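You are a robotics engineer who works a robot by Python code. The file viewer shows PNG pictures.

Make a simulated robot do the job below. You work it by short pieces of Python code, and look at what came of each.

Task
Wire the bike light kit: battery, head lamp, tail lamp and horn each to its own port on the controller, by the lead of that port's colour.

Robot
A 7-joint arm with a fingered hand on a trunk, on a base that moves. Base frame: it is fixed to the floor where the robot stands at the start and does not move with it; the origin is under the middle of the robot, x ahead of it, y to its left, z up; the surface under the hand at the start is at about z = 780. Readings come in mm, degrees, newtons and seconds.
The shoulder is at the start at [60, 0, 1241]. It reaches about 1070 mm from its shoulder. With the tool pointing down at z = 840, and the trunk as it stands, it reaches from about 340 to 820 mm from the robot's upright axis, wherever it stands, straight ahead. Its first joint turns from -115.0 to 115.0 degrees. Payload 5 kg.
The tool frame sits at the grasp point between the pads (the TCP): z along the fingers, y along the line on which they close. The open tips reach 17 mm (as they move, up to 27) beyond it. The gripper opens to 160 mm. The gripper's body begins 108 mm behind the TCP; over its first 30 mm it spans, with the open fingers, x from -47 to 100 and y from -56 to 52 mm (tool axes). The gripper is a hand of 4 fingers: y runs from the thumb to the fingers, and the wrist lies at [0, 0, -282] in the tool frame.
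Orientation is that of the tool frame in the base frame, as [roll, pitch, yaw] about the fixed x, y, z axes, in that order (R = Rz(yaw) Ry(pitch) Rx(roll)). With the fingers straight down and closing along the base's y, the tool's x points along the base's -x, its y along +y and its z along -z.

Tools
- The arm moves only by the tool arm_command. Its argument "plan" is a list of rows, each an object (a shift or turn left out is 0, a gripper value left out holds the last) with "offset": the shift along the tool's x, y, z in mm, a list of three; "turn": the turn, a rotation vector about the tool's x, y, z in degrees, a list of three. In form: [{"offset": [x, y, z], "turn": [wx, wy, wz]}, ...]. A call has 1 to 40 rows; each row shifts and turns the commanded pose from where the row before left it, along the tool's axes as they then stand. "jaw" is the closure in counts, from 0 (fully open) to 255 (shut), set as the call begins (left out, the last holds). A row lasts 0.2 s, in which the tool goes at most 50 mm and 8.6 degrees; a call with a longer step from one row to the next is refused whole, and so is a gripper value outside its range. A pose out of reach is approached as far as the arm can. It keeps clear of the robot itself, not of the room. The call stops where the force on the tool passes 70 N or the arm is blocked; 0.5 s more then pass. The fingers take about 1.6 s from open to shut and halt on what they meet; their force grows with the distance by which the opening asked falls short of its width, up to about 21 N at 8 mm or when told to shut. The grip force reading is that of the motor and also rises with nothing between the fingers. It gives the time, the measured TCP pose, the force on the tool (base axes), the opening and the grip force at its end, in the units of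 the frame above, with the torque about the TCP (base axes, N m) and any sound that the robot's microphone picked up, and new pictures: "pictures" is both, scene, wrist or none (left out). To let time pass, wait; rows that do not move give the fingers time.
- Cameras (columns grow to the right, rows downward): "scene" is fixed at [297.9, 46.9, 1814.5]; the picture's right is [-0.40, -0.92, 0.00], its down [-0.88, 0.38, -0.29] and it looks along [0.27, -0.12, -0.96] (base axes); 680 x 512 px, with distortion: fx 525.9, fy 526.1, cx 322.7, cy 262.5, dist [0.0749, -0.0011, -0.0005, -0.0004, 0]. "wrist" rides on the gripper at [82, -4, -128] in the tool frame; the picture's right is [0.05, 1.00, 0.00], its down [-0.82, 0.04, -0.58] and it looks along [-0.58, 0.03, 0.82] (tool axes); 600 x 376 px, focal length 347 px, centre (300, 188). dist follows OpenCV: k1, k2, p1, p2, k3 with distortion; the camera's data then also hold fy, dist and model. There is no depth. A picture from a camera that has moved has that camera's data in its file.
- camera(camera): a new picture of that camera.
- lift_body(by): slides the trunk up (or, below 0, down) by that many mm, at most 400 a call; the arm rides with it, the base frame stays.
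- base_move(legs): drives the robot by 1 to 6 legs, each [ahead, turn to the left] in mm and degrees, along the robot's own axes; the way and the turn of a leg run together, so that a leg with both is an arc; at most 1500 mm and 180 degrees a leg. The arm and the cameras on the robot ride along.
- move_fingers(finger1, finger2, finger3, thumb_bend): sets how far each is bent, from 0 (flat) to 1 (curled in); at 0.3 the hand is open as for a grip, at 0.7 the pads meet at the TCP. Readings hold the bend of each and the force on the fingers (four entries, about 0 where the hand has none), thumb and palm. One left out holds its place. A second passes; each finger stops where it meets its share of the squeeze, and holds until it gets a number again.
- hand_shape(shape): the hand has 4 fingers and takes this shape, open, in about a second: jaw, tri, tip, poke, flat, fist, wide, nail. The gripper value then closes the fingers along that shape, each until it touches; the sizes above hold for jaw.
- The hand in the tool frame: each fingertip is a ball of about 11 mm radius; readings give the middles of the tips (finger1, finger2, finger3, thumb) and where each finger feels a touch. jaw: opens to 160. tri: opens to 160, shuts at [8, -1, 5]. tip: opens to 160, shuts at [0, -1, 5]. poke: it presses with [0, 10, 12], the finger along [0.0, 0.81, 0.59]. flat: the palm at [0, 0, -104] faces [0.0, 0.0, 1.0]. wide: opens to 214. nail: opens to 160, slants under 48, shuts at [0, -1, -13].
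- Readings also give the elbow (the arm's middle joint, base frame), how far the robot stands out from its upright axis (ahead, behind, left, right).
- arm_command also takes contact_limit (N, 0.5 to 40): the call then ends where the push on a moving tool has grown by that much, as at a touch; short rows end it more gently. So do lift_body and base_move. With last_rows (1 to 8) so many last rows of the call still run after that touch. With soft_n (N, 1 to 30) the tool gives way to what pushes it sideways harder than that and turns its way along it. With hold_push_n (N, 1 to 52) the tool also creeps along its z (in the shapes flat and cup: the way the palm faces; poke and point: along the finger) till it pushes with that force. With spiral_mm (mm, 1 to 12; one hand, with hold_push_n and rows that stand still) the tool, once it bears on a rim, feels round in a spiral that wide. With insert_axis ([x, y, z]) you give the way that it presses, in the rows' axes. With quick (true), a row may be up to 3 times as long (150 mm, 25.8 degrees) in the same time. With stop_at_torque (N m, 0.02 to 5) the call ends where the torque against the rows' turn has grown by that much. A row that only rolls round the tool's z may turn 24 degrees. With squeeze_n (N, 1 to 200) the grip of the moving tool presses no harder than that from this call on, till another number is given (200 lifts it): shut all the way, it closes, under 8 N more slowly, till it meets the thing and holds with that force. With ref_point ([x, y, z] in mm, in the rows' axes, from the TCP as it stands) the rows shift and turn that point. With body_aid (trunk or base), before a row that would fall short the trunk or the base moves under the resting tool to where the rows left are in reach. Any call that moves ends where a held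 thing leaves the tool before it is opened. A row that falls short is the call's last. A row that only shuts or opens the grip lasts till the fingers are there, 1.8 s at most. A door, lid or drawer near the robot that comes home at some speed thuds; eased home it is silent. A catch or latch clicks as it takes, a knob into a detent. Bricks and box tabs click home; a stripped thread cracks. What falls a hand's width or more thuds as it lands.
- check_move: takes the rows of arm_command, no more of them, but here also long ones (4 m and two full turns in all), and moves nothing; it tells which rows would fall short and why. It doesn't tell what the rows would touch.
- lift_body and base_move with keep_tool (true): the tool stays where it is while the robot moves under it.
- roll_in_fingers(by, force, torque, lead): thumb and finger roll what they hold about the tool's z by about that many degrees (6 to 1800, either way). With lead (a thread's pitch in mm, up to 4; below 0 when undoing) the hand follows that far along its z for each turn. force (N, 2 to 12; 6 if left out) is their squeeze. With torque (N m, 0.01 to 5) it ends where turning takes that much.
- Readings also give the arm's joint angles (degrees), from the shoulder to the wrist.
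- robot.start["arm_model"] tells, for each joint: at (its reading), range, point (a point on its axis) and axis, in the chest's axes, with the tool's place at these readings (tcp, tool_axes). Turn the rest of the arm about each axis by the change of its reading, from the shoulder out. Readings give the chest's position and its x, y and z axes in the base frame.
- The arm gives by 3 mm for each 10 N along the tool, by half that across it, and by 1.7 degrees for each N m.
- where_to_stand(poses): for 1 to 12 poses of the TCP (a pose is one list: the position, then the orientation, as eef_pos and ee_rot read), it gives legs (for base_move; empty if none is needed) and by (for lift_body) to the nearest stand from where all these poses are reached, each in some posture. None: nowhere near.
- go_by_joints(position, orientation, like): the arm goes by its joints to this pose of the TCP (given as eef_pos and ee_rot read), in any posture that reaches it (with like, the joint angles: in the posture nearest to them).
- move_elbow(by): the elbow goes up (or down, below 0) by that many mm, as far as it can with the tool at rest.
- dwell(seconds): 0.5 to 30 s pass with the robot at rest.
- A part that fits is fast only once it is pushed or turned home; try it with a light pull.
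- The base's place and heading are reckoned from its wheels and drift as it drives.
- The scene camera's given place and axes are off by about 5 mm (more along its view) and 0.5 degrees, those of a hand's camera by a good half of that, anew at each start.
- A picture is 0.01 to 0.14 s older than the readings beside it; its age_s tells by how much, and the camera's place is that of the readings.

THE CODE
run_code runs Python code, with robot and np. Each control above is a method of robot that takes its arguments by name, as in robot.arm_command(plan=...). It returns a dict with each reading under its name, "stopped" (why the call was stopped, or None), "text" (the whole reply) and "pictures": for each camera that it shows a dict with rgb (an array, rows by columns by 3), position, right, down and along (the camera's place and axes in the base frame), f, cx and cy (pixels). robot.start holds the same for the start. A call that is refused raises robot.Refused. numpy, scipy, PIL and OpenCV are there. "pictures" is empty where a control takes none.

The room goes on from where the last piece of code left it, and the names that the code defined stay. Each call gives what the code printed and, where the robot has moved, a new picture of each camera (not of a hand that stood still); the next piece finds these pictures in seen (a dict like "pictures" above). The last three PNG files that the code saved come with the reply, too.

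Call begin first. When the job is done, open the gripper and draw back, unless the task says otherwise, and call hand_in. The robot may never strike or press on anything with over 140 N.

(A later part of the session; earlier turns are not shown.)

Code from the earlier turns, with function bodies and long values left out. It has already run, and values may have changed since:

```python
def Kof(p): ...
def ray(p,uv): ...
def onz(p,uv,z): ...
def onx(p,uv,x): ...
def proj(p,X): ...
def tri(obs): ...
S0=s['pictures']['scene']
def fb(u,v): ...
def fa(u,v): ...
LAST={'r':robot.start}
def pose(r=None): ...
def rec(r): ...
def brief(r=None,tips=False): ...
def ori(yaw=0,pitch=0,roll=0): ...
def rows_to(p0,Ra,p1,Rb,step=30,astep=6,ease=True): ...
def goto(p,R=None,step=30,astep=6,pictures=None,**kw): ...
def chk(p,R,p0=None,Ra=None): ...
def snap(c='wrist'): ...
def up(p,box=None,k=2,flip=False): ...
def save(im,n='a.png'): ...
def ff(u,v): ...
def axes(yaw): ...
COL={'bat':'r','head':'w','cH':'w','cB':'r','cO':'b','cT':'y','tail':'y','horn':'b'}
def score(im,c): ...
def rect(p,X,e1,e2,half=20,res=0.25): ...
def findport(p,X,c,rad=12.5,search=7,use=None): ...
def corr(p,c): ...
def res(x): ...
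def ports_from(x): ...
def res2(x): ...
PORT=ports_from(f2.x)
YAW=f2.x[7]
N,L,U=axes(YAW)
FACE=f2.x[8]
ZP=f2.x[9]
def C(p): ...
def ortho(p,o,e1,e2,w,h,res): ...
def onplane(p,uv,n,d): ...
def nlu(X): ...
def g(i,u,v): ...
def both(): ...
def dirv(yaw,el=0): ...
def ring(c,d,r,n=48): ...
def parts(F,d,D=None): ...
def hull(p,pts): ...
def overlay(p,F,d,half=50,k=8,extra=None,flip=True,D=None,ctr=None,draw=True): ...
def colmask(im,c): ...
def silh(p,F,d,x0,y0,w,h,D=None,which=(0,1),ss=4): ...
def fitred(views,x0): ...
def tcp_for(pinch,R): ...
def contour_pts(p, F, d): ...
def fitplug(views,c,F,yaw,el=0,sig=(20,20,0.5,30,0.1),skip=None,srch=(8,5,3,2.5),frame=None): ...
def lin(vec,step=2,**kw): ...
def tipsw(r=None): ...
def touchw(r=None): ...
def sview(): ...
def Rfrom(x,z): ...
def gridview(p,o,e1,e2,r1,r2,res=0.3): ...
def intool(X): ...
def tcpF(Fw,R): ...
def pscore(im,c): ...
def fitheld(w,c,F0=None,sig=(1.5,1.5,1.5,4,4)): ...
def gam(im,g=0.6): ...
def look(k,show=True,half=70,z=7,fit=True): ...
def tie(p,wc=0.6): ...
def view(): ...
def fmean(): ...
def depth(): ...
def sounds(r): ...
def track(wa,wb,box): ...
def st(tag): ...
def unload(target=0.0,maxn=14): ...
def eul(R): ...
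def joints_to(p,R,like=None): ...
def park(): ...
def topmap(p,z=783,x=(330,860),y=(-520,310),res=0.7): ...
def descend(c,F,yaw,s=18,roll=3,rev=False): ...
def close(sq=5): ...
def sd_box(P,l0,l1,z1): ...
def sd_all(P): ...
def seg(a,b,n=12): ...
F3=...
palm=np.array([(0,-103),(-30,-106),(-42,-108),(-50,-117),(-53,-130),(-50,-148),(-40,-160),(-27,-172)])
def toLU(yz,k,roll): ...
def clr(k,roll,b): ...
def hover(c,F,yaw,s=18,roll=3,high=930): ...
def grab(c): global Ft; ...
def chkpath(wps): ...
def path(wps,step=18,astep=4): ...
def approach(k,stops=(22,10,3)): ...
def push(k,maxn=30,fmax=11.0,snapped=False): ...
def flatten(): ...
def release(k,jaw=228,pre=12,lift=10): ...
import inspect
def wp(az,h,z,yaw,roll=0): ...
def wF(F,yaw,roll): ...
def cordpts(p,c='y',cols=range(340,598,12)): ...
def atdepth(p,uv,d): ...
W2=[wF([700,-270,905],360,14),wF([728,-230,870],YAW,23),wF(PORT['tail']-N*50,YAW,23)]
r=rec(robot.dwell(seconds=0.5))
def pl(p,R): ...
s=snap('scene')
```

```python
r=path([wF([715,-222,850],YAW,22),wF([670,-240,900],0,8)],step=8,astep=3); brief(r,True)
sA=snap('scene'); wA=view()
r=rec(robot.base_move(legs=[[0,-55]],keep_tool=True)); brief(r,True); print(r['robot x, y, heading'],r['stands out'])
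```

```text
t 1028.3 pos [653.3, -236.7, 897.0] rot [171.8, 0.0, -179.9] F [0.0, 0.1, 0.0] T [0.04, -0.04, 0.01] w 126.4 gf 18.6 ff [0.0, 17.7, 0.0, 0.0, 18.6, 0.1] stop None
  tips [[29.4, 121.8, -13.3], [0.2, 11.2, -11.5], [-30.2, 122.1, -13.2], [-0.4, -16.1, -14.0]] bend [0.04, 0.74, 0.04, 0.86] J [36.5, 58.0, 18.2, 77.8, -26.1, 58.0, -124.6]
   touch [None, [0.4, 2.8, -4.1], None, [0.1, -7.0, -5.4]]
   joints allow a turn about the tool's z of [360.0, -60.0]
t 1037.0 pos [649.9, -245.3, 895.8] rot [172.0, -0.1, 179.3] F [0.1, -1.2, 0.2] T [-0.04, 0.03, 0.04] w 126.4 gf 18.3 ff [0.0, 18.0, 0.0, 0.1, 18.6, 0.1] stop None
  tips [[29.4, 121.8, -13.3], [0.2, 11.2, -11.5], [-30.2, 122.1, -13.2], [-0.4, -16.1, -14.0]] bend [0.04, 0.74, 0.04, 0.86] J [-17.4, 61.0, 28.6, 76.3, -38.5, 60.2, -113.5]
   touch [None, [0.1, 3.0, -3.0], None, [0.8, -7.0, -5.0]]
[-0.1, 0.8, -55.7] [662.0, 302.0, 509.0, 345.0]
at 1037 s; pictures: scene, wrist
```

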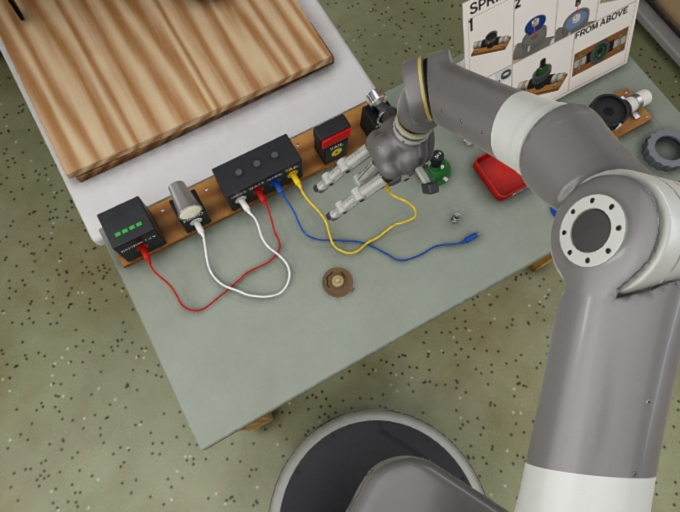

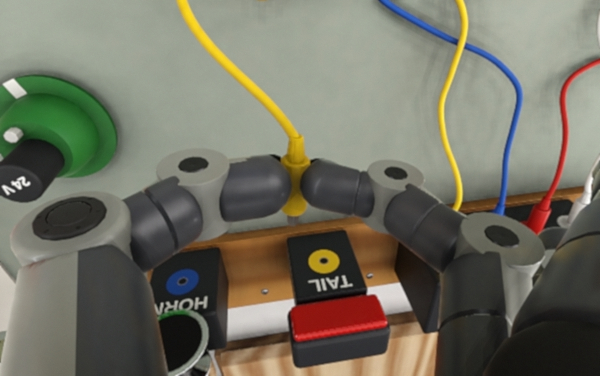

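```python
r=rec(robot.base_move(legs=[[200,0]],keep_tool=True)); brief(r,True); print(r['robot x, y, heading'],r['stands out'])
if not r['stopped']:
    r=rec(robot.base_move(legs=[[0,30]],keep_tool=True)); brief(r,True); print(r['robot x, y, heading'],r['stands out'])
r=rec(robot.dwell(seconds=1)); wB=view()
for wv in (wA,wB):
    for k in ('tail','horn'):
        try:
            q,rad,inl,im,Xc=findport(C(wv),PORT[k],COL[k],rad=12.9,search=16); print(k,round(rad,2),round(inl,2),nlu(Xc)-nlu(PORT[k]))
        except Exception as ex: print(k,ex)
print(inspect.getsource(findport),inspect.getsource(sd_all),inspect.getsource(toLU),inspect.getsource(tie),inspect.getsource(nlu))
```

```text
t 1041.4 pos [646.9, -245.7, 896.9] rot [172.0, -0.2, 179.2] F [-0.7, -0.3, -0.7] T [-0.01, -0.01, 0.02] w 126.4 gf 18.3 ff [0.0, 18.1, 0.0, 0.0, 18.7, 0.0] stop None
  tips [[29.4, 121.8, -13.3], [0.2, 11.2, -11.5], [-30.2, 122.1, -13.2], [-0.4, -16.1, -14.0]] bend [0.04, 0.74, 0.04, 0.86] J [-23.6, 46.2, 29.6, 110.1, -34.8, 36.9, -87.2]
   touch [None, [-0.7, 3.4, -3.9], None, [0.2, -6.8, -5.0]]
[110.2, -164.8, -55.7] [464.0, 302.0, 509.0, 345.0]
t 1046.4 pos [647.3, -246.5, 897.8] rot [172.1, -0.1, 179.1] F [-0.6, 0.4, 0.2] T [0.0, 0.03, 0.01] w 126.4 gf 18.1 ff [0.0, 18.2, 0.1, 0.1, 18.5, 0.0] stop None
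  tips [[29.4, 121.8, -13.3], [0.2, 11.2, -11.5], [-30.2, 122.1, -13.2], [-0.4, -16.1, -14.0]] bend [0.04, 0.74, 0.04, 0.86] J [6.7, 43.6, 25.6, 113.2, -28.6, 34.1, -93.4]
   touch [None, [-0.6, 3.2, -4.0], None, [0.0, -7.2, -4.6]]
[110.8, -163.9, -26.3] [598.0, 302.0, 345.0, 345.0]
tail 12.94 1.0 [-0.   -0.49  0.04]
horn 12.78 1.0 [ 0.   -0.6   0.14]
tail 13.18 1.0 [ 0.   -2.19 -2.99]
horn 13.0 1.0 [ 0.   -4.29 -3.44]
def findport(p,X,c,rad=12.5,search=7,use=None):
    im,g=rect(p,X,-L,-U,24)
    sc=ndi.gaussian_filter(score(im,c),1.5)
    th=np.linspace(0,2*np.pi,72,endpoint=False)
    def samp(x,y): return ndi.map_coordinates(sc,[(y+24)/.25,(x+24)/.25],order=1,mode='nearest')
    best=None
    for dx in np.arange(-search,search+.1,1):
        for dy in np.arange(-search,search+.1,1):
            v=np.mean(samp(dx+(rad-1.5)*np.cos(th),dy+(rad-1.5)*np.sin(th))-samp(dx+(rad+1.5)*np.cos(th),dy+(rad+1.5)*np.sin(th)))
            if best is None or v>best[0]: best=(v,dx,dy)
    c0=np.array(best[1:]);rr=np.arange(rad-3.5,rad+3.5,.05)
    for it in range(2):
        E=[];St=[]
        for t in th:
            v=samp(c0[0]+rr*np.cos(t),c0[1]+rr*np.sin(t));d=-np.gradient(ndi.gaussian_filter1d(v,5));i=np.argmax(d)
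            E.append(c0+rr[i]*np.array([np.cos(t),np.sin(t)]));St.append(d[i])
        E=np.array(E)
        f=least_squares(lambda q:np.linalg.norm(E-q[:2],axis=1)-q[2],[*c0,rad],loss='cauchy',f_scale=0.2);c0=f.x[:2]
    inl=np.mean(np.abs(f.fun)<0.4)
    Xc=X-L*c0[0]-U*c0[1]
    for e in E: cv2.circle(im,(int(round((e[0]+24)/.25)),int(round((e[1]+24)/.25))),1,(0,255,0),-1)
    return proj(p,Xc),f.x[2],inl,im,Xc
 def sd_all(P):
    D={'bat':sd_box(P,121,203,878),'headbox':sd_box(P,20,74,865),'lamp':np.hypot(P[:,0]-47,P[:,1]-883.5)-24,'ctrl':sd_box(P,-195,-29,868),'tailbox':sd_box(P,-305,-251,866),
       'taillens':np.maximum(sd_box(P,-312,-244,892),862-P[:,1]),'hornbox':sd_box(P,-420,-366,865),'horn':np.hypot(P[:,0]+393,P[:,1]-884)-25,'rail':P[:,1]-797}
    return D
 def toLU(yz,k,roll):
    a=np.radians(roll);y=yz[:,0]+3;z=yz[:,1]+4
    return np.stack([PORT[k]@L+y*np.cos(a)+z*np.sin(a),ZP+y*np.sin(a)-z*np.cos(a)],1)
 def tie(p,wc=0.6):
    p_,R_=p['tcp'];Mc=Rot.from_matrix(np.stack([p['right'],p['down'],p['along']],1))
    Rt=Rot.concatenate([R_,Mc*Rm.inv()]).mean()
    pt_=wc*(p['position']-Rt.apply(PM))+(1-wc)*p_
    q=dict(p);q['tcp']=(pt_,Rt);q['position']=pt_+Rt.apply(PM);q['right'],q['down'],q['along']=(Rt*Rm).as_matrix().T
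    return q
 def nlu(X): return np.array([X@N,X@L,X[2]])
at 1047 s; pictures: scene, wrist
```

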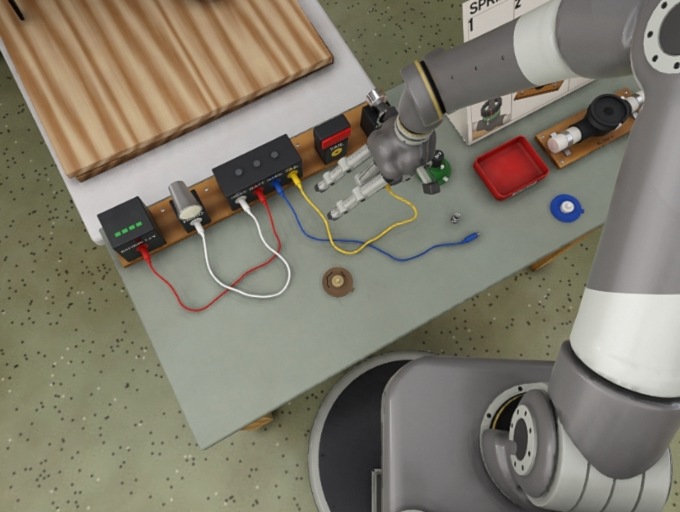

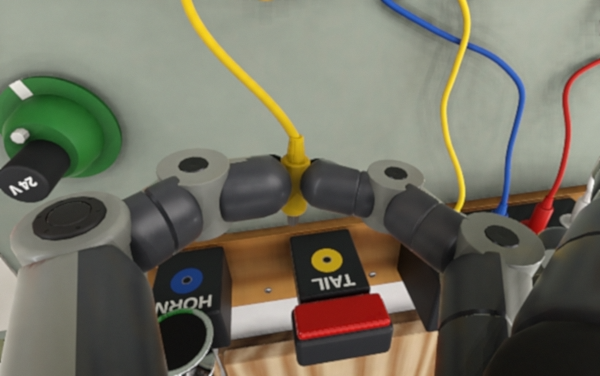

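```python
PORT0={k:v.copy() for k,v in PORT.items()}; FACE0=FACE; YAW0=YAW
def meas(wv,ks=('tail','horn')):
    o={}
    for k in ks:
        q,rad,inl,im,Xc=findport(C(wv),PORT[k],COL[k],rad=12.9,search=9)
        if inl>0.8: o[k]=(C(wv),q); print(k,'rad',round(rad,2),'onz',np.round(nlu(onz(C(wv),q,ZP))-nlu(PORT[k]),2))
    return o
obs=[meas(wA),meas(wB)]
for Fp,ya,ro in (([690,-262,880],YAW,10),([715,-250,850],YAW,20)):
    r=path([wF(Fp,ya,ro)],step=6,astep=2); r=rec(robot.dwell(seconds=0.7)); obs.append(meas(view()))
brief(r,True); print(ZP)
```

```text
tail rad 12.94 onz [ 0.04 -0.48  0.  ]
horn rad 12.78 onz [ 0.16 -0.66  0.  ]
tail rad 13.18 onz [-3.39 -2.75  0.  ]
horn rad 13.0 onz [-3.89 -2.89  0.  ]
tail rad 13.02 onz [-2.37 -3.06  0.  ]
horn rad 12.9 onz [-2.97 -3.03  0.  ]
tail rad 13.12 onz [-3.41 -3.45  0.  ]
t 1052.8 pos [696.5, -250.9, 847.6] rot [159.8, 0.2, -174.6] F [-0.3, 0.5, -0.5] T [-0.02, 0.02, 0.03] w 126.4 gf 18.6 ff [0.0, 18.2, 0.0, 0.0, 18.5, 0.0] stop None
  tips [[29.4, 121.8, -13.3], [0.2, 11.2, -11.5], [-30.2, 122.1, -13.2], [-0.4, -16.1, -14.0]] bend [0.04, 0.74, 0.04, 0.86] J [15.2, 60.5, 33.3, 96.6, -28.6, 44.5, -113.6]
   mean force [0.17, 0.04, -0.48]
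   touch [None, [-0.1, 2.4, -3.9], None, [0.6, -6.7, -4.6]]
829.1976132809242
at 1053 s; pictures: scene, wrist
```

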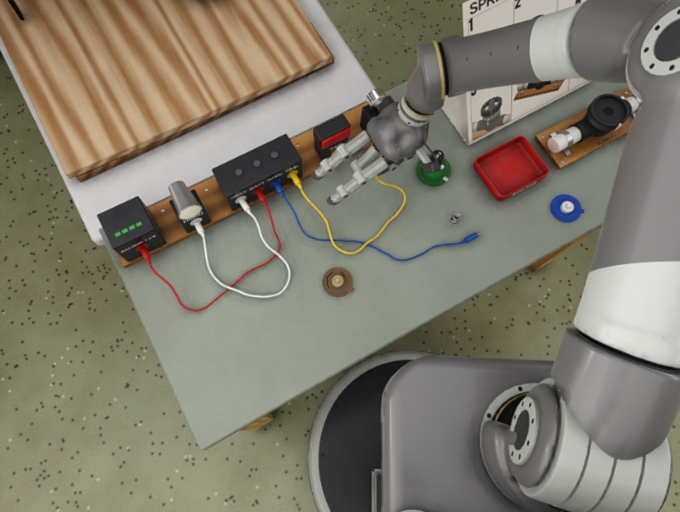

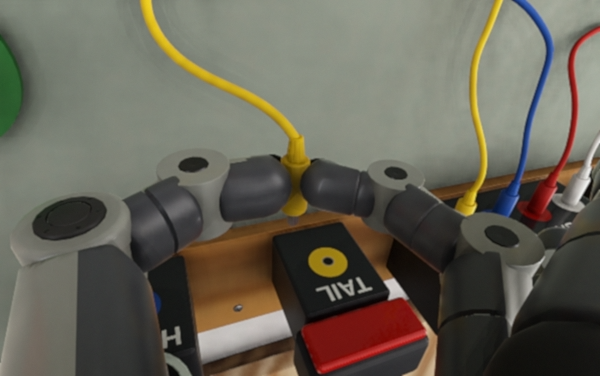

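```python
for k in PORT: PORT[k]=PORT0[k]-N*3.1-L*3.2
FACE=FACE0-3.1; YAW=5.0
print(chkpath([wF(PORT['tail']-N*50,YAW,23),wF(PORT['tail']+N*5,YAW,23)]))
r=goto(*wF(PORT['tail']-N*50,YAW,23),step=4,astep=1,contact_limit=3); r=rec(robot.dwell(seconds=0.5)); brief(r,True)
w,e=approach('tail')
```

```text
every row is in reach
t 1056.5 pos [714.6, -211.4, 826.0] rot [157.1, 0.0, -175.2] F [0.3, -0.4, -0.3] T [-0.01, 0.01, 0.0] w 126.4 gf 18.7 ff [0.1, 18.2, 0.0, 0.1, 18.6, 0.1] stop None
  tips [[29.4, 121.8, -13.3], [0.2, 11.2, -11.5], [-30.2, 122.1, -13.2], [-0.4, -16.1, -14.0]] bend [0.04, 0.74, 0.04, 0.86] J [12.2, 65.0, 34.1, 92.9, -27.5, 44.1, -112.1]
   mean force [0.12, 0.09, 0.19]
   touch [None, [0.4, 3.1, -4.1], None, [-1.1, -6.8, -4.8]]
port rad 12.74 inl 1.0 port-nominal [ 0.   -0.23  0.18] port - pin tip (N,L,U) [39.8  -1.61 -0.36]
port rad 12.69 inl 1.0 port-nominal [ 0.   -1.18  1.35] port - pin tip (N,L,U) [22.16 -0.02  1.26]
port rad 12.66 inl 0.94 port-nominal [ 0.   -0.56 -0.04] port - pin tip (N,L,U) [ 9.57 -0.14  0.28]
port rad 12.67 inl 0.9 port-nominal [0.   0.08 1.08] port - pin tip (N,L,U) [ 3.48  0.14 -1.12]
port rad 12.64 inl 0.89 port-nominal [ 0.   -0.45  0.82] port - pin tip (N,L,U) [3.06 0.01 0.31]
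t 1064.4 pos [750.9, -210.9, 827.0] rot [157.1, 0.0, -175.3] F [-0.6, 0.6, -0.1] T [-0.03, -0.01, -0.01] w 126.4 gf 18.3 ff [0.1, 18.2, 0.0, 0.0, 18.6, 0.0] stop None
  tips [[29.4, 121.8, -13.3], [0.2, 11.2, -11.5], [-30.2, 122.1, -13.2], [-0.4, -16.1, -14.0]] bend [0.04, 0.74, 0.04, 0.86] J [9.3, 67.9, 34.1, 84.9, -28.4, 49.2, -113.6]
   mean force [0.21, 0.33, -0.07]
   touch [None, [-0.2, 3.2, -4.5], None, [-0.1, -6.9, -4.8]]
held [-18.03  -1.2   -4.33] [-1.  0.  0.] {'n': 41, 'med': 0.26, 'grow': 0.35}
port rad 12.64 inl 0.88 port-nominal [ 0.   -0.45  0.82] port - pin tip (N,L,U) [3.06 0.02 0.31]
at 1064 s; pictures: scene, wrist, a.png
```

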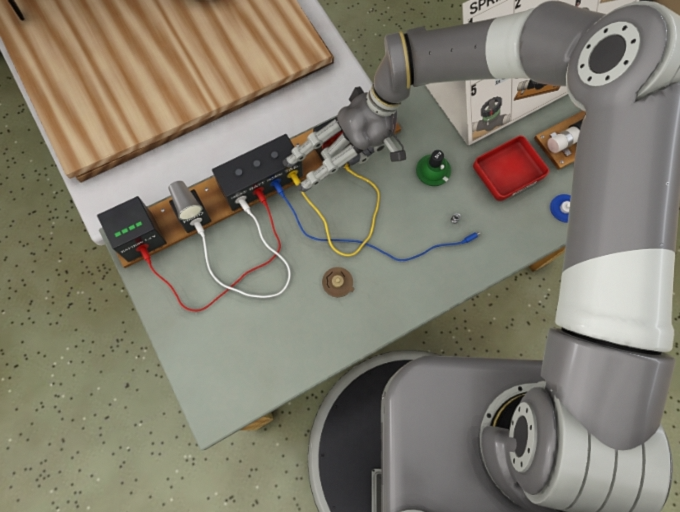

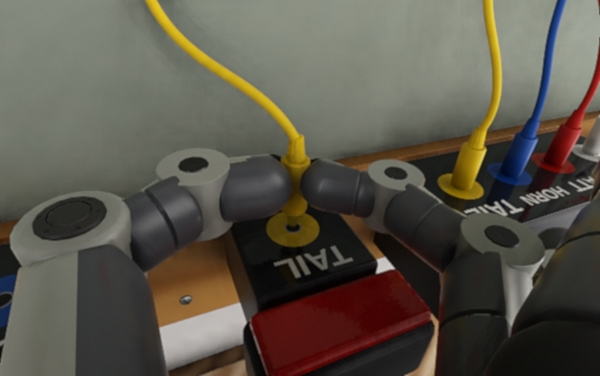

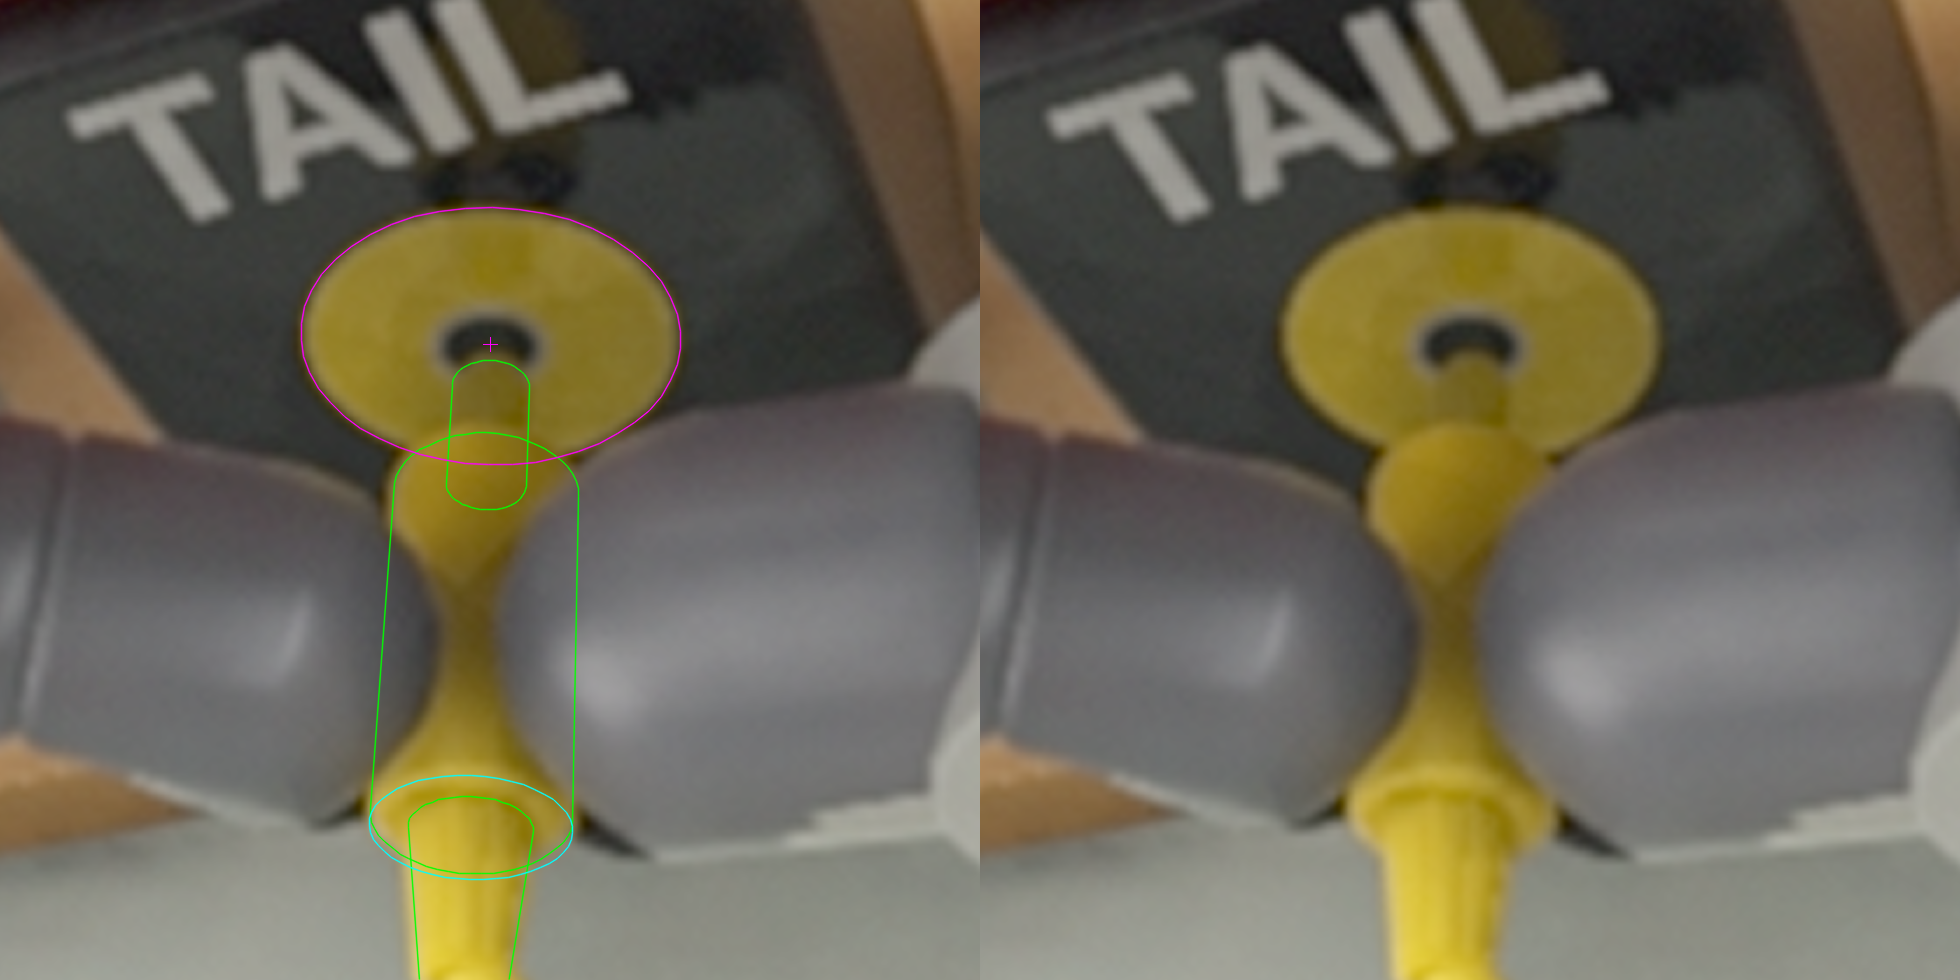

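```python
ok=push('tail'); print(ok); brief(LAST['r'],True); print(LAST['r']['elbow'])
```

```text
0 depth -3.1 F [-0.23  0.21 -0.71] ff [0.1, 18.2, 0.0, 0.0, 18.6, 0.1] slip px [0. 0.] 
1 depth -2.3 F [-0.08  0.06 -0.1 ] ff [0.0, 18.3, 0.0, 0.0, 18.7, 0.1] slip px [0. 0.] 
2 depth -2.4 F [-0.24 -0.25  0.24] ff [0.1, 18.2, 0.1, 0.0, 18.6, 0.0] slip px [0. 0.] 
3 depth -1.8 F [0.18 0.27 0.21] ff [0.1, 18.1, 0.0, 0.0, 18.6, 0.1] slip px [0.  0.2] 
4 depth 0.4 F [-0.13 -0.2  -0.37] ff [0.0, 18.1, 0.1, 0.0, 18.7, 0.0] slip px [0. 0.] 
5 depth 1.7 F [-0.13  1.09 -2.89] ff [0.1, 18.1, 0.0, 0.1, 18.4, 0.1] slip px [-0.2  0. ] 
6 depth 2.0 F [-0.27  0.71 -0.77] ff [0.1, 17.8, 0.1, 0.0, 17.8, 0.0] slip px [-0.2 -0.2] 
7 depth 2.6 F [-1.28  1.   -0.24] ff [0.1, 18.2, 0.0, 0.1, 17.6, 0.0] slip px [ 0.  -0.2] 
8 depth 2.2 F [-2.38  1.13 -1.43] ff [0.0, 18.4, 0.0, 0.0, 17.9, 0.1] slip px [ 0.  -0.2] 
9 depth 2.8 F [-3.41  0.27 -0.19] ff [0.1, 18.0, 0.0, 0.0, 18.2, 0.1] slip px [ 0.  -0.4] 
10 depth 4.2 F [-3.04  1.6  -0.11] ff [0.0, 18.4, 0.1, 0.0, 17.7, 0.1] slip px [ 0.2 -0.4] 
11 depth 4.3 F [-4.53  0.08  0.63] ff [0.0, 18.0, 0.0, 0.0, 18.3, 0.1] slip px [ 0.2 -0.6] 
12 depth 4.4 F [-4.62  0.06 -1.42] ff [0.0, 17.8, 0.0, 0.0, 19.0, 0.0] slip px [ 0.2 -0.4] 
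13 depth 5.3 F [-6.79 -0.88  0.27] ff [0.0, 17.9, 0.0, 0.1, 19.3, 0.0] slip px [ 0.2 -0.6] 
14 depth 5.7 F [-7.75  0.54  1.03] ff [0.1, 18.5, 0.0, 0.1, 18.1, 0.0] slip px [ 0.2 -0.6] 
15 depth 6.2 F [-8.88 -0.01  0.92] ff [0.1, 18.3, 0.1, 0.0, 18.8, 0.0] slip px [ 0.2 -0.8] 
16 depth 6.5 F [-9.13 -0.09 -0.97] ff [0.1, 17.9, 0.1, 0.1, 19.2, 0.1] slip px [ 0.2 -0.6] 
17 depth 6.9 F [-10.45   0.13   0.53] ff [0.1, 18.3, 0.1, 0.0, 18.7, 0.0] slip px [ 0.2 -0.8] 
18 depth 8.0 F [-8.48 -0.   -1.18] ff [0.0, 18.3, 0.0, 0.1, 18.9, 0.0] slip px [ 0.2 -0.8] 
19 depth 9.4 F [-8.02  0.29  0.02] ff [0.0, 18.3, 0.0, 0.0, 18.8, 0.1] slip px [ 0.  -1.2] {'heard': 'snap'}
20 depth 9.6 F [-7.53  1.01 -1.16] ff [0.1, 18.5, 0.0, 0.0, 18.5, 0.0] slip px [ 0. -1.] 
21 depth 10.1 F [-8.24  0.07  0.07] ff [0.0, 18.5, 0.0, 0.0, 18.5, 0.0] slip px [ 0.  -1.4] 
22 depth 10.0 F [-10.02   0.25  -1.13] ff [0.0, 18.3, 0.0, 0.1, 19.0, 0.0] slip px [ 0.  -1.2] 
23 depth 10.1 F [-12.06   0.64   1.33] ff [0.1, 18.8, 0.0, 0.0, 18.4, 0.1] slip px [ 0.2 -1.4] 
True
t 1092.7 pos [764.9, -208.4, 825.1] rot [157.1, -0.3, -175.3] F [-11.8, -1.0, 1.8] T [-0.02, -0.08, 0.0] w 126.5 gf 18.4 ff [0.1, 18.8, 0.0, 0.0, 18.4, 0.1] stop None
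  tips [[29.4, 121.8, -13.3], [0.2, 11.2, -11.5], [-30.2, 122.1, -13.2], [-0.4, -16.1, -14.0]] bend [0.04, 0.74, 0.04, 0.86] J [7.9, 69.5, 34.0, 81.2, -28.8, 51.4, -114.2]
   mean force [-12.07, -0.47, 1.33]
   touch [None, [-0.7, 3.2, -4.0], None, [1.4, -6.5, -4.9]]
[488.1, -380.9, 1345.0]
at 1093 s; pictures: scene, wrist
```

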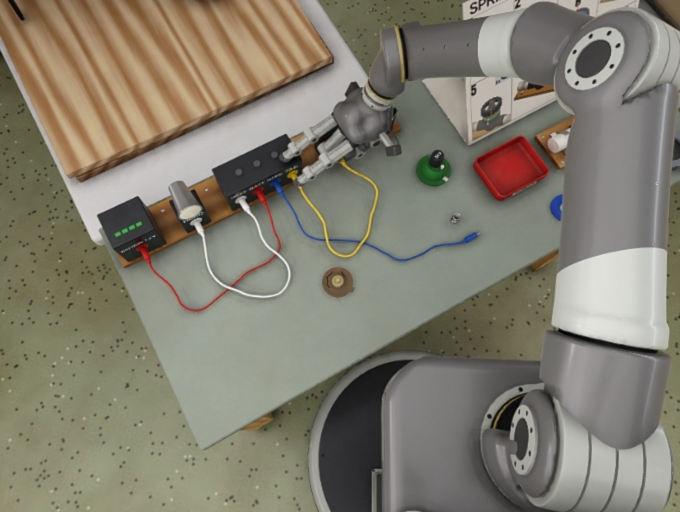

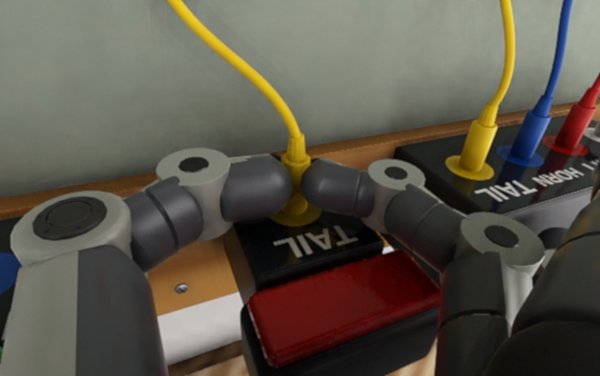

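```python
release('tail',pre=7,lift=13)
```

```text
unload [-10.54   0.7    1.39] {}
  unload [-9.22  1.68  1.14] {}
  unload [-4.39 -0.63 -2.03] {}
  unload [-2.95 -0.95 -0.41] {}
  unload [-2.64 -1.   -0.45] {}
  unload [ 1.75 -0.8   0.22] {}
pull [ 2.1  -1.23  0.13]
t 1102.4 pos [764.1, -207.7, 823.5] rot [157.1, -0.1, -175.2] F [-0.4, 0.3, -0.3] T [-0.02, 0.02, -0.02] w 18.1 gf 0.1 ff [0.1, 0.0, 0.0, 0.0, 0.0, 0.0] stop None
  tips [[30.2, 122.8, -13.9], [-0.2, 18.3, -12.0], [-30.6, 123.9, -13.6], [0.2, -21.2, -13.9]] bend [0.02, 0.71, 0.01, 0.56] J [8.1, 69.2, 34.0, 81.9, -28.7, 50.8, -114.0]
   mean force [0.64, -0.53, 0.06]
   joints allow a turn about the tool's z of [350.0, -70.0]
None [0.0, 0.0, 0.0, 0.1, 0.1, 0.0]
None [0.0, 0.1, 0.1, 0.0, 0.1, 0.0]
None [0.0, 0.1, 0.0, 0.0, 0.1, 0.0]
at 1109 s; pictures: scene, wrist, a.png
```

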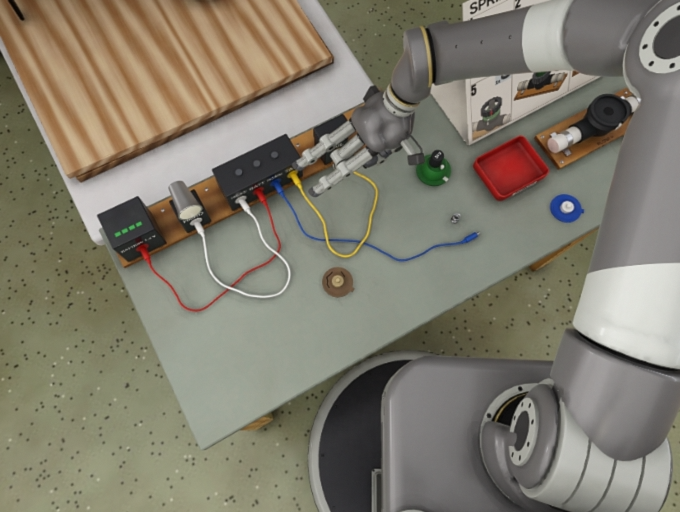

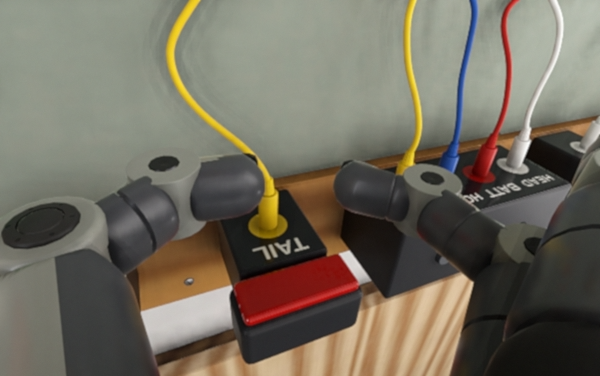

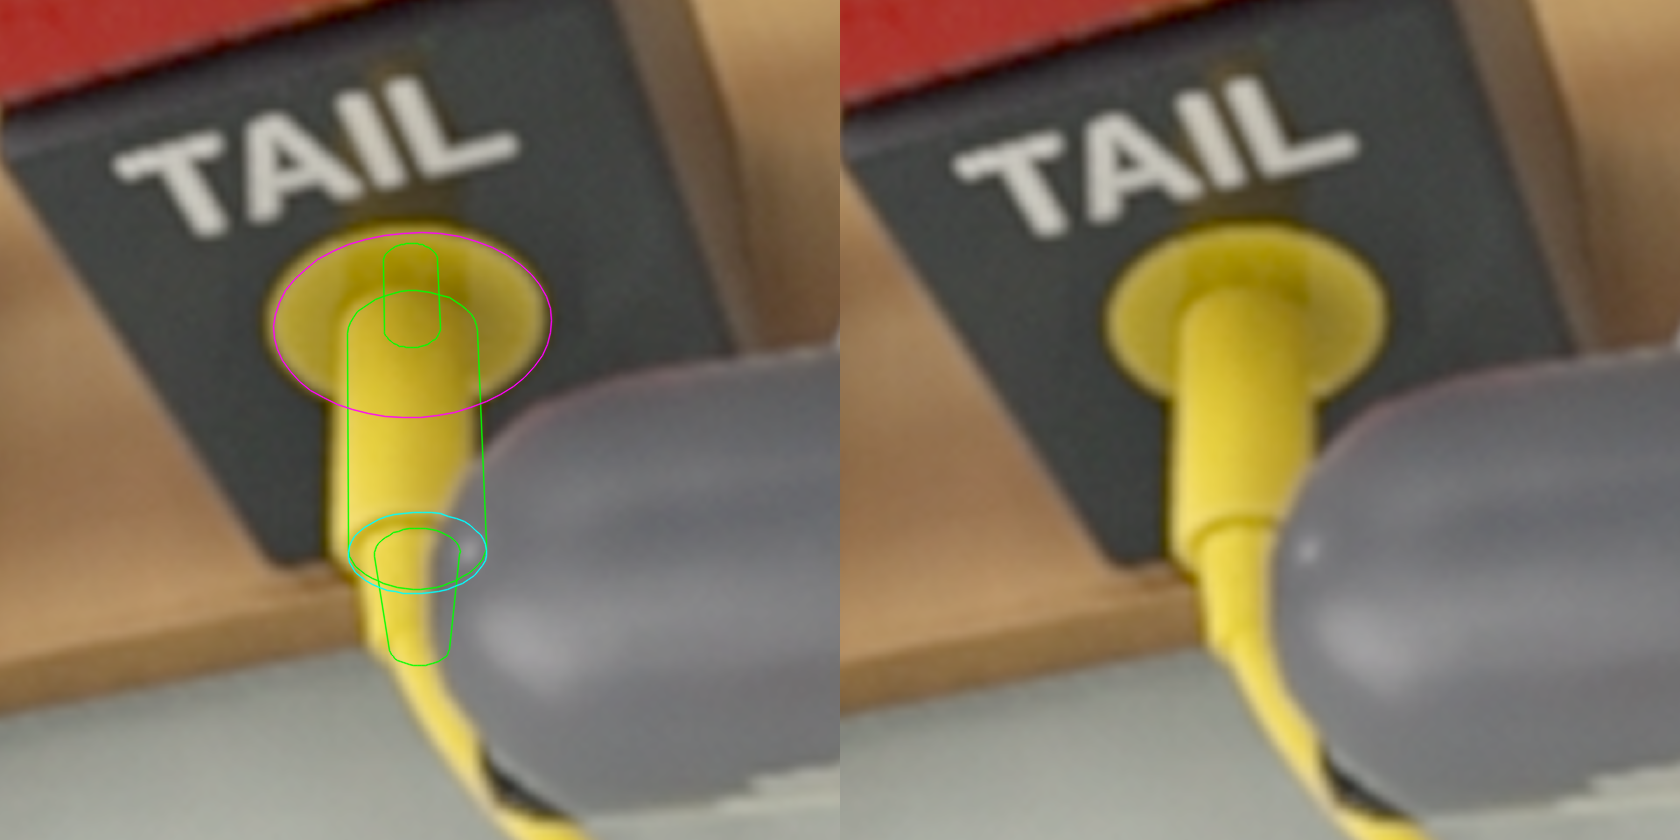

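```python
print(F3); print(palm)
for b in F3:
    for ro in (0,5,10,15,20,25,28,30,33,36): print(b,ro,clr('horn',ro,b))
r=path([([660,-300,930],ori(0,0,5))],step=12,astep=3); r=rec(robot.dwell(seconds=0.7)); h1=view()
r=path([([690,-370,930],ori(0,0,0))],step=12,astep=3); r=rec(robot.dwell(seconds=0.7)); h2=view(); brief(r,True)
save(up(h1,k=2.5),'a.png'); save(up(h2,k=2.5),'b.png')
```

```text
{0.0: [(37, -105), (80, -61), (108, -31), (125.4, -16)], 0.1: [(37, -105), (78, -58), (101, -25), (114.4, -8)], 0.27: [(37, -105), (73, -54), (87, -16), (94, 4)], 0.48: [(37, -105), (64, -49), (61, -7), (50.9, 15.1)], 0.55: [(37, -105), (60, -47), (51, -5), (36.9, 15.1)]}
[[   0 -103]
 [ -30 -106]
 [ -42 -108]
 [ -50 -117]
 [ -53 -130]
 [ -50 -148]
 [ -40 -160]
 [ -27 -172]]
0.0 0 [' -32 tailbox ', '  19 horn    ']
0.0 5 [' -25 tailbox ', '  20 horn    ']
0.0 10 [' -26 taillens', '  22 horn    ']
0.0 15 [' -26 taillens', '  24 horn    ']
0.0 20 [' -19 taillens', '  27 horn    ']
0.0 25 ['  -9 taillens', '  31 horn    ']
0.0 28 ['  -3 taillens', '  33 horn    ']
0.0 30 ['   0 taillens', '  35 horn    ']
0.0 33 ['   6 taillens', '  37 horn    ']
0.0 36 ['   8 horn    ', '  40 horn    ']
0.1 0 [' -38 tailbox ', '  19 horn    ']
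0.1 5 [' -34 tailbox ', '  20 horn    ']
0.1 10 [' -24 tailbox ', '  22 horn    ']
0.1 15 [' -24 taillens', '  24 horn    ']
0.1 20 [' -26 taillens', '  27 horn    ']
0.1 25 [' -21 taillens', '  31 horn    ']
0.1 28 [' -16 taillens', '  33 horn    ']
0.1 30 [' -12 taillens', '  35 horn    ']
0.1 33 ['  -7 taillens', '  37 horn    ']
0.1 36 ['  -2 taillens', '  40 horn    ']
0.27 0 [' -17 tailbox ', '  19 horn    ']
0.27 5 [' -18 tailbox ', '  20 horn    ']
0.27 10 [' -17 tailbox ', '  22 horn    ']
0.27 15 [' -16 tailbox ', '  24 horn    ']
0.27 20 [' -14 tailbox ', '  27 horn    ']
0.27 25 [' -15 taillens', '  31 horn    ']
0.27 28 [' -17 taillens', '  33 horn    ']
0.27 30 [' -15 taillens', '  35 horn    ']
0.27 33 [' -13 taillens', '  37 horn    ']
0.27 36 [' -11 taillens', '  40 horn    ']
0.48 0 ['   2 rail    ', '  19 horn    ']
0.48 5 ['   6 rail    ', '  20 horn    ']
0.48 10 ['   9 horn    ', '  22 horn    ']
0.48 15 ['   5 horn    ', '  24 horn    ']
0.48 20 ['   2 horn    ', '  27 horn    ']
0.48 25 ['  -1 horn    ', '  31 horn    ']
0.48 28 ['  -3 horn    ', '  33 horn    ']
0.48 30 ['  -4 horn    ', '  35 horn    ']
0.48 33 ['  -5 horn    ', '  37 horn    ']
0.48 36 ['  -6 horn    ', '  40 horn    ']
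0.55 0 ['  -2 hornbox ', '  19 horn    ']
0.55 5 ['  -0 hornbox ', '  20 horn    ']
0.55 10 ['   1 hornbox ', '  22 horn    ']
0.55 15 ['   2 hornbox ', '  24 horn    ']
0.55 20 ['  -1 horn    ', '  27 horn    ']
0.55 25 ['  -4 horn    ', '  31 horn    ']
0.55 28 ['  -6 horn    ', '  33 horn    ']
0.55 30 ['  -7 horn    ', '  35 horn    ']
0.55 33 ['  -9 horn    ', '  37 horn    ']
0.55 36 [' -10 horn    ', '  40 horn    ']
t 1115.7 pos [689.3, -370.4, 930.0] rot [179.9, -0.1, -179.8] F [-0.9, 0.1, -0.4] T [0.0, 0.03, -0.01] w 26.6 gf 0.0 ff [0.1, 0.0, 0.1, 0.1, 0.0, 0.0] stop None
  tips [[30.2, 122.8, -13.9], [-0.3, 23.6, -11.7], [-30.6, 123.9, -13.6], [0.4, -26.2, -13.8]] bend [0.02, 0.69, 0.01, 0.53] J [10.4, 44.4, 22.8, 100.9, -37.0, 46.5, -102.5]
   mean force [-0.08, 0.08, 0.19]
at 1116 s; pictures: scene, wrist, a.png, b.png
```

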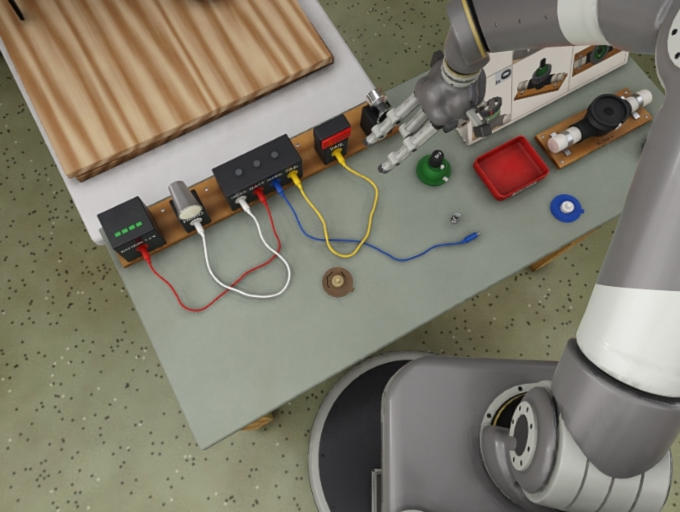

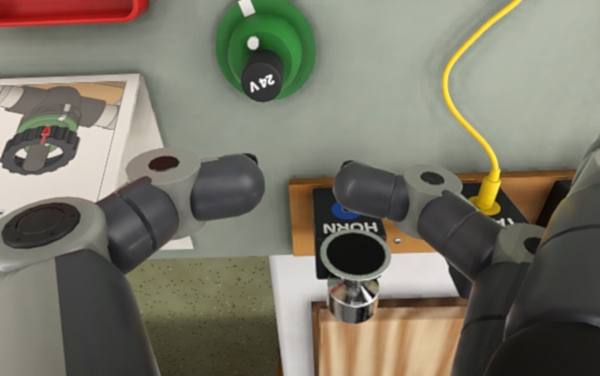

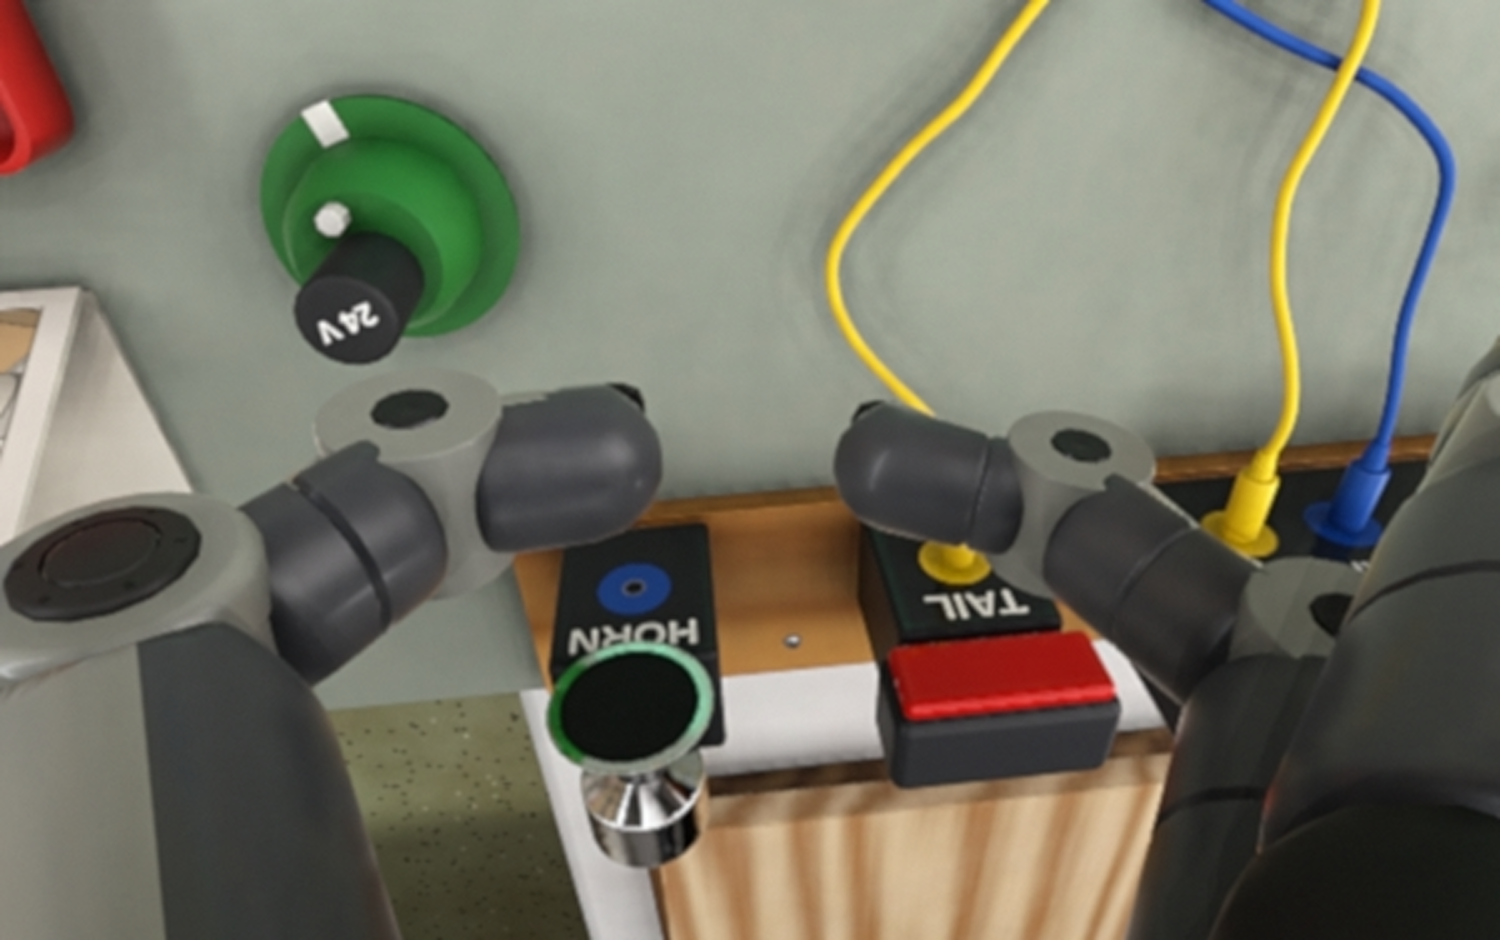

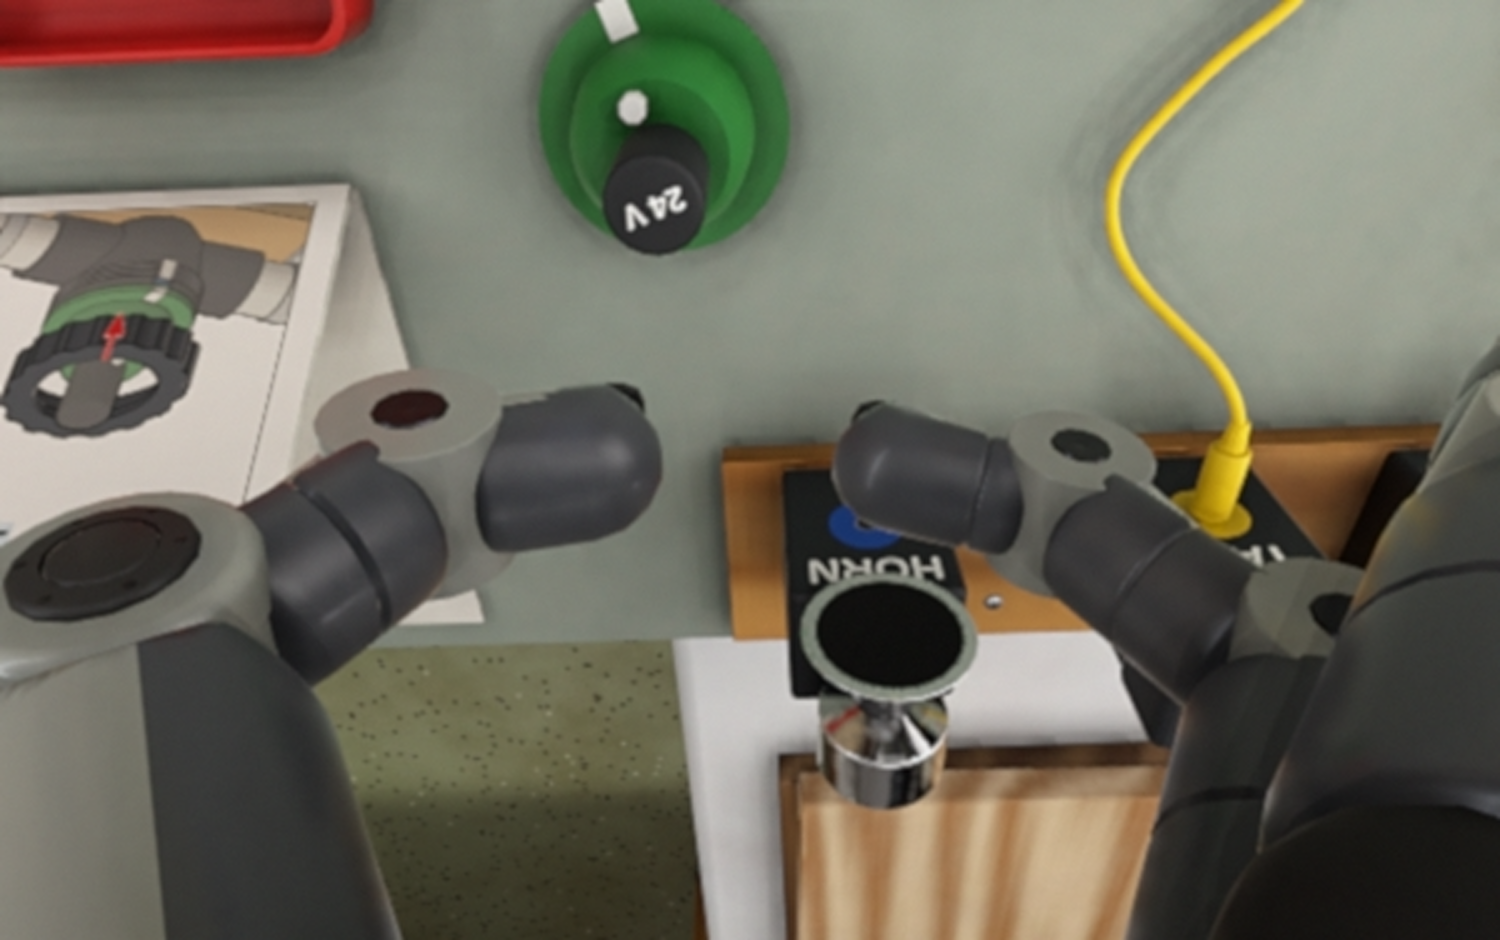

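```python
r=path([([600,-330,950],ori(0,0,0))],step=12,astep=3)
def tp(lbl):
    r=LAST['r']; print(lbl,r['t'],r['bend'],r['fingertips'])
r=rec(robot.arm_command(plan=[{}]*8,jaw=255,squeeze_n=20)); tp('shut')
r=rec(robot.move_fingers(finger1=0,finger3=0.5)); tp('f3')
for i in range(3): r=rec(robot.dwell(seconds=1)); tp('')
wa=view()
r=rec(robot.move_fingers(finger2=0.42,thumb_bend=0.4)); tp('open'); wb=view()
for i in range(4): r=rec(robot.dwell(seconds=0.5)); tp('')
wc=view()
save(np.vstack([wa['rgb'],wb['rgb'],wc['rgb']]),'a.png')
```

```text
shut 1121.3 [0.22, 0.76, 0.18, 0.86] [[30.2, 100.7, 1.7], [0.5, 5.8, -12.8], [-30.5, 103.7, 2.2], [-0.4, -11.4, -14.9]]
f3 1122.6 [0.0, 0.76, 0.28, 0.86] [[29.7, 125.8, -16.5], [0.5, 5.8, -12.8], [-30.2, 92.4, 5.6], [-0.4, -11.4, -14.9]]
 1123.6 [0.0, 0.76, 0.36, 0.86] [[30.1, 127.3, -15.9], [0.5, 5.8, -12.8], [-30.5, 78.0, 10.3], [-0.4, -11.4, -14.9]]
 1124.6 [0.0, 0.76, 0.42, 0.86] [[30.1, 127.3, -15.9], [0.5, 5.8, -12.8], [-30.4, 65.7, 9.8], [-0.4, -11.4, -14.9]]
 1125.6 [0.0, 0.76, 0.48, 0.86] [[30.1, 127.3, -15.9], [0.5, 5.8, -12.8], [-30.0, 54.2, 7.3], [-0.4, -11.4, -14.9]]
open 1126.9 [0.0, 0.57, 0.5, 0.44] [[30.1, 127.3, -15.9], [0.5, 38.2, 1.2], [-30.0, 51.3, 6.8], [-0.1, -66.3, 3.9]]
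 1127.4 [0.0, 0.49, 0.5, 0.39] [[30.1, 127.3, -15.9], [0.0, 54.2, 3.5], [-30.0, 51.3, 6.8], [-0.1, -72.4, 4.7]]
 1127.9 [0.0, 0.46, 0.5, 0.39] [[30.1, 127.3, -15.9], [0.1, 60.0, 4.8], [-30.0, 51.3, 6.8], [0.9, -73.2, 3.7]]
 1128.4 [0.0, 0.42, 0.5, 0.38] [[30.1, 127.3, -15.9], [-0.5, 65.9, 5.7], [-30.0, 51.3, 6.8], [0.9, -73.2, 3.7]]
 1128.9 [0.0, 0.42, 0.5, 0.38] [[30.1, 127.3, -15.9], [-0.1, 66.9, 6.2], [-30.0, 51.3, 6.8], [0.3, -72.3, 3.7]]
at 1129 s; pictures: scene, wrist, a.png
```

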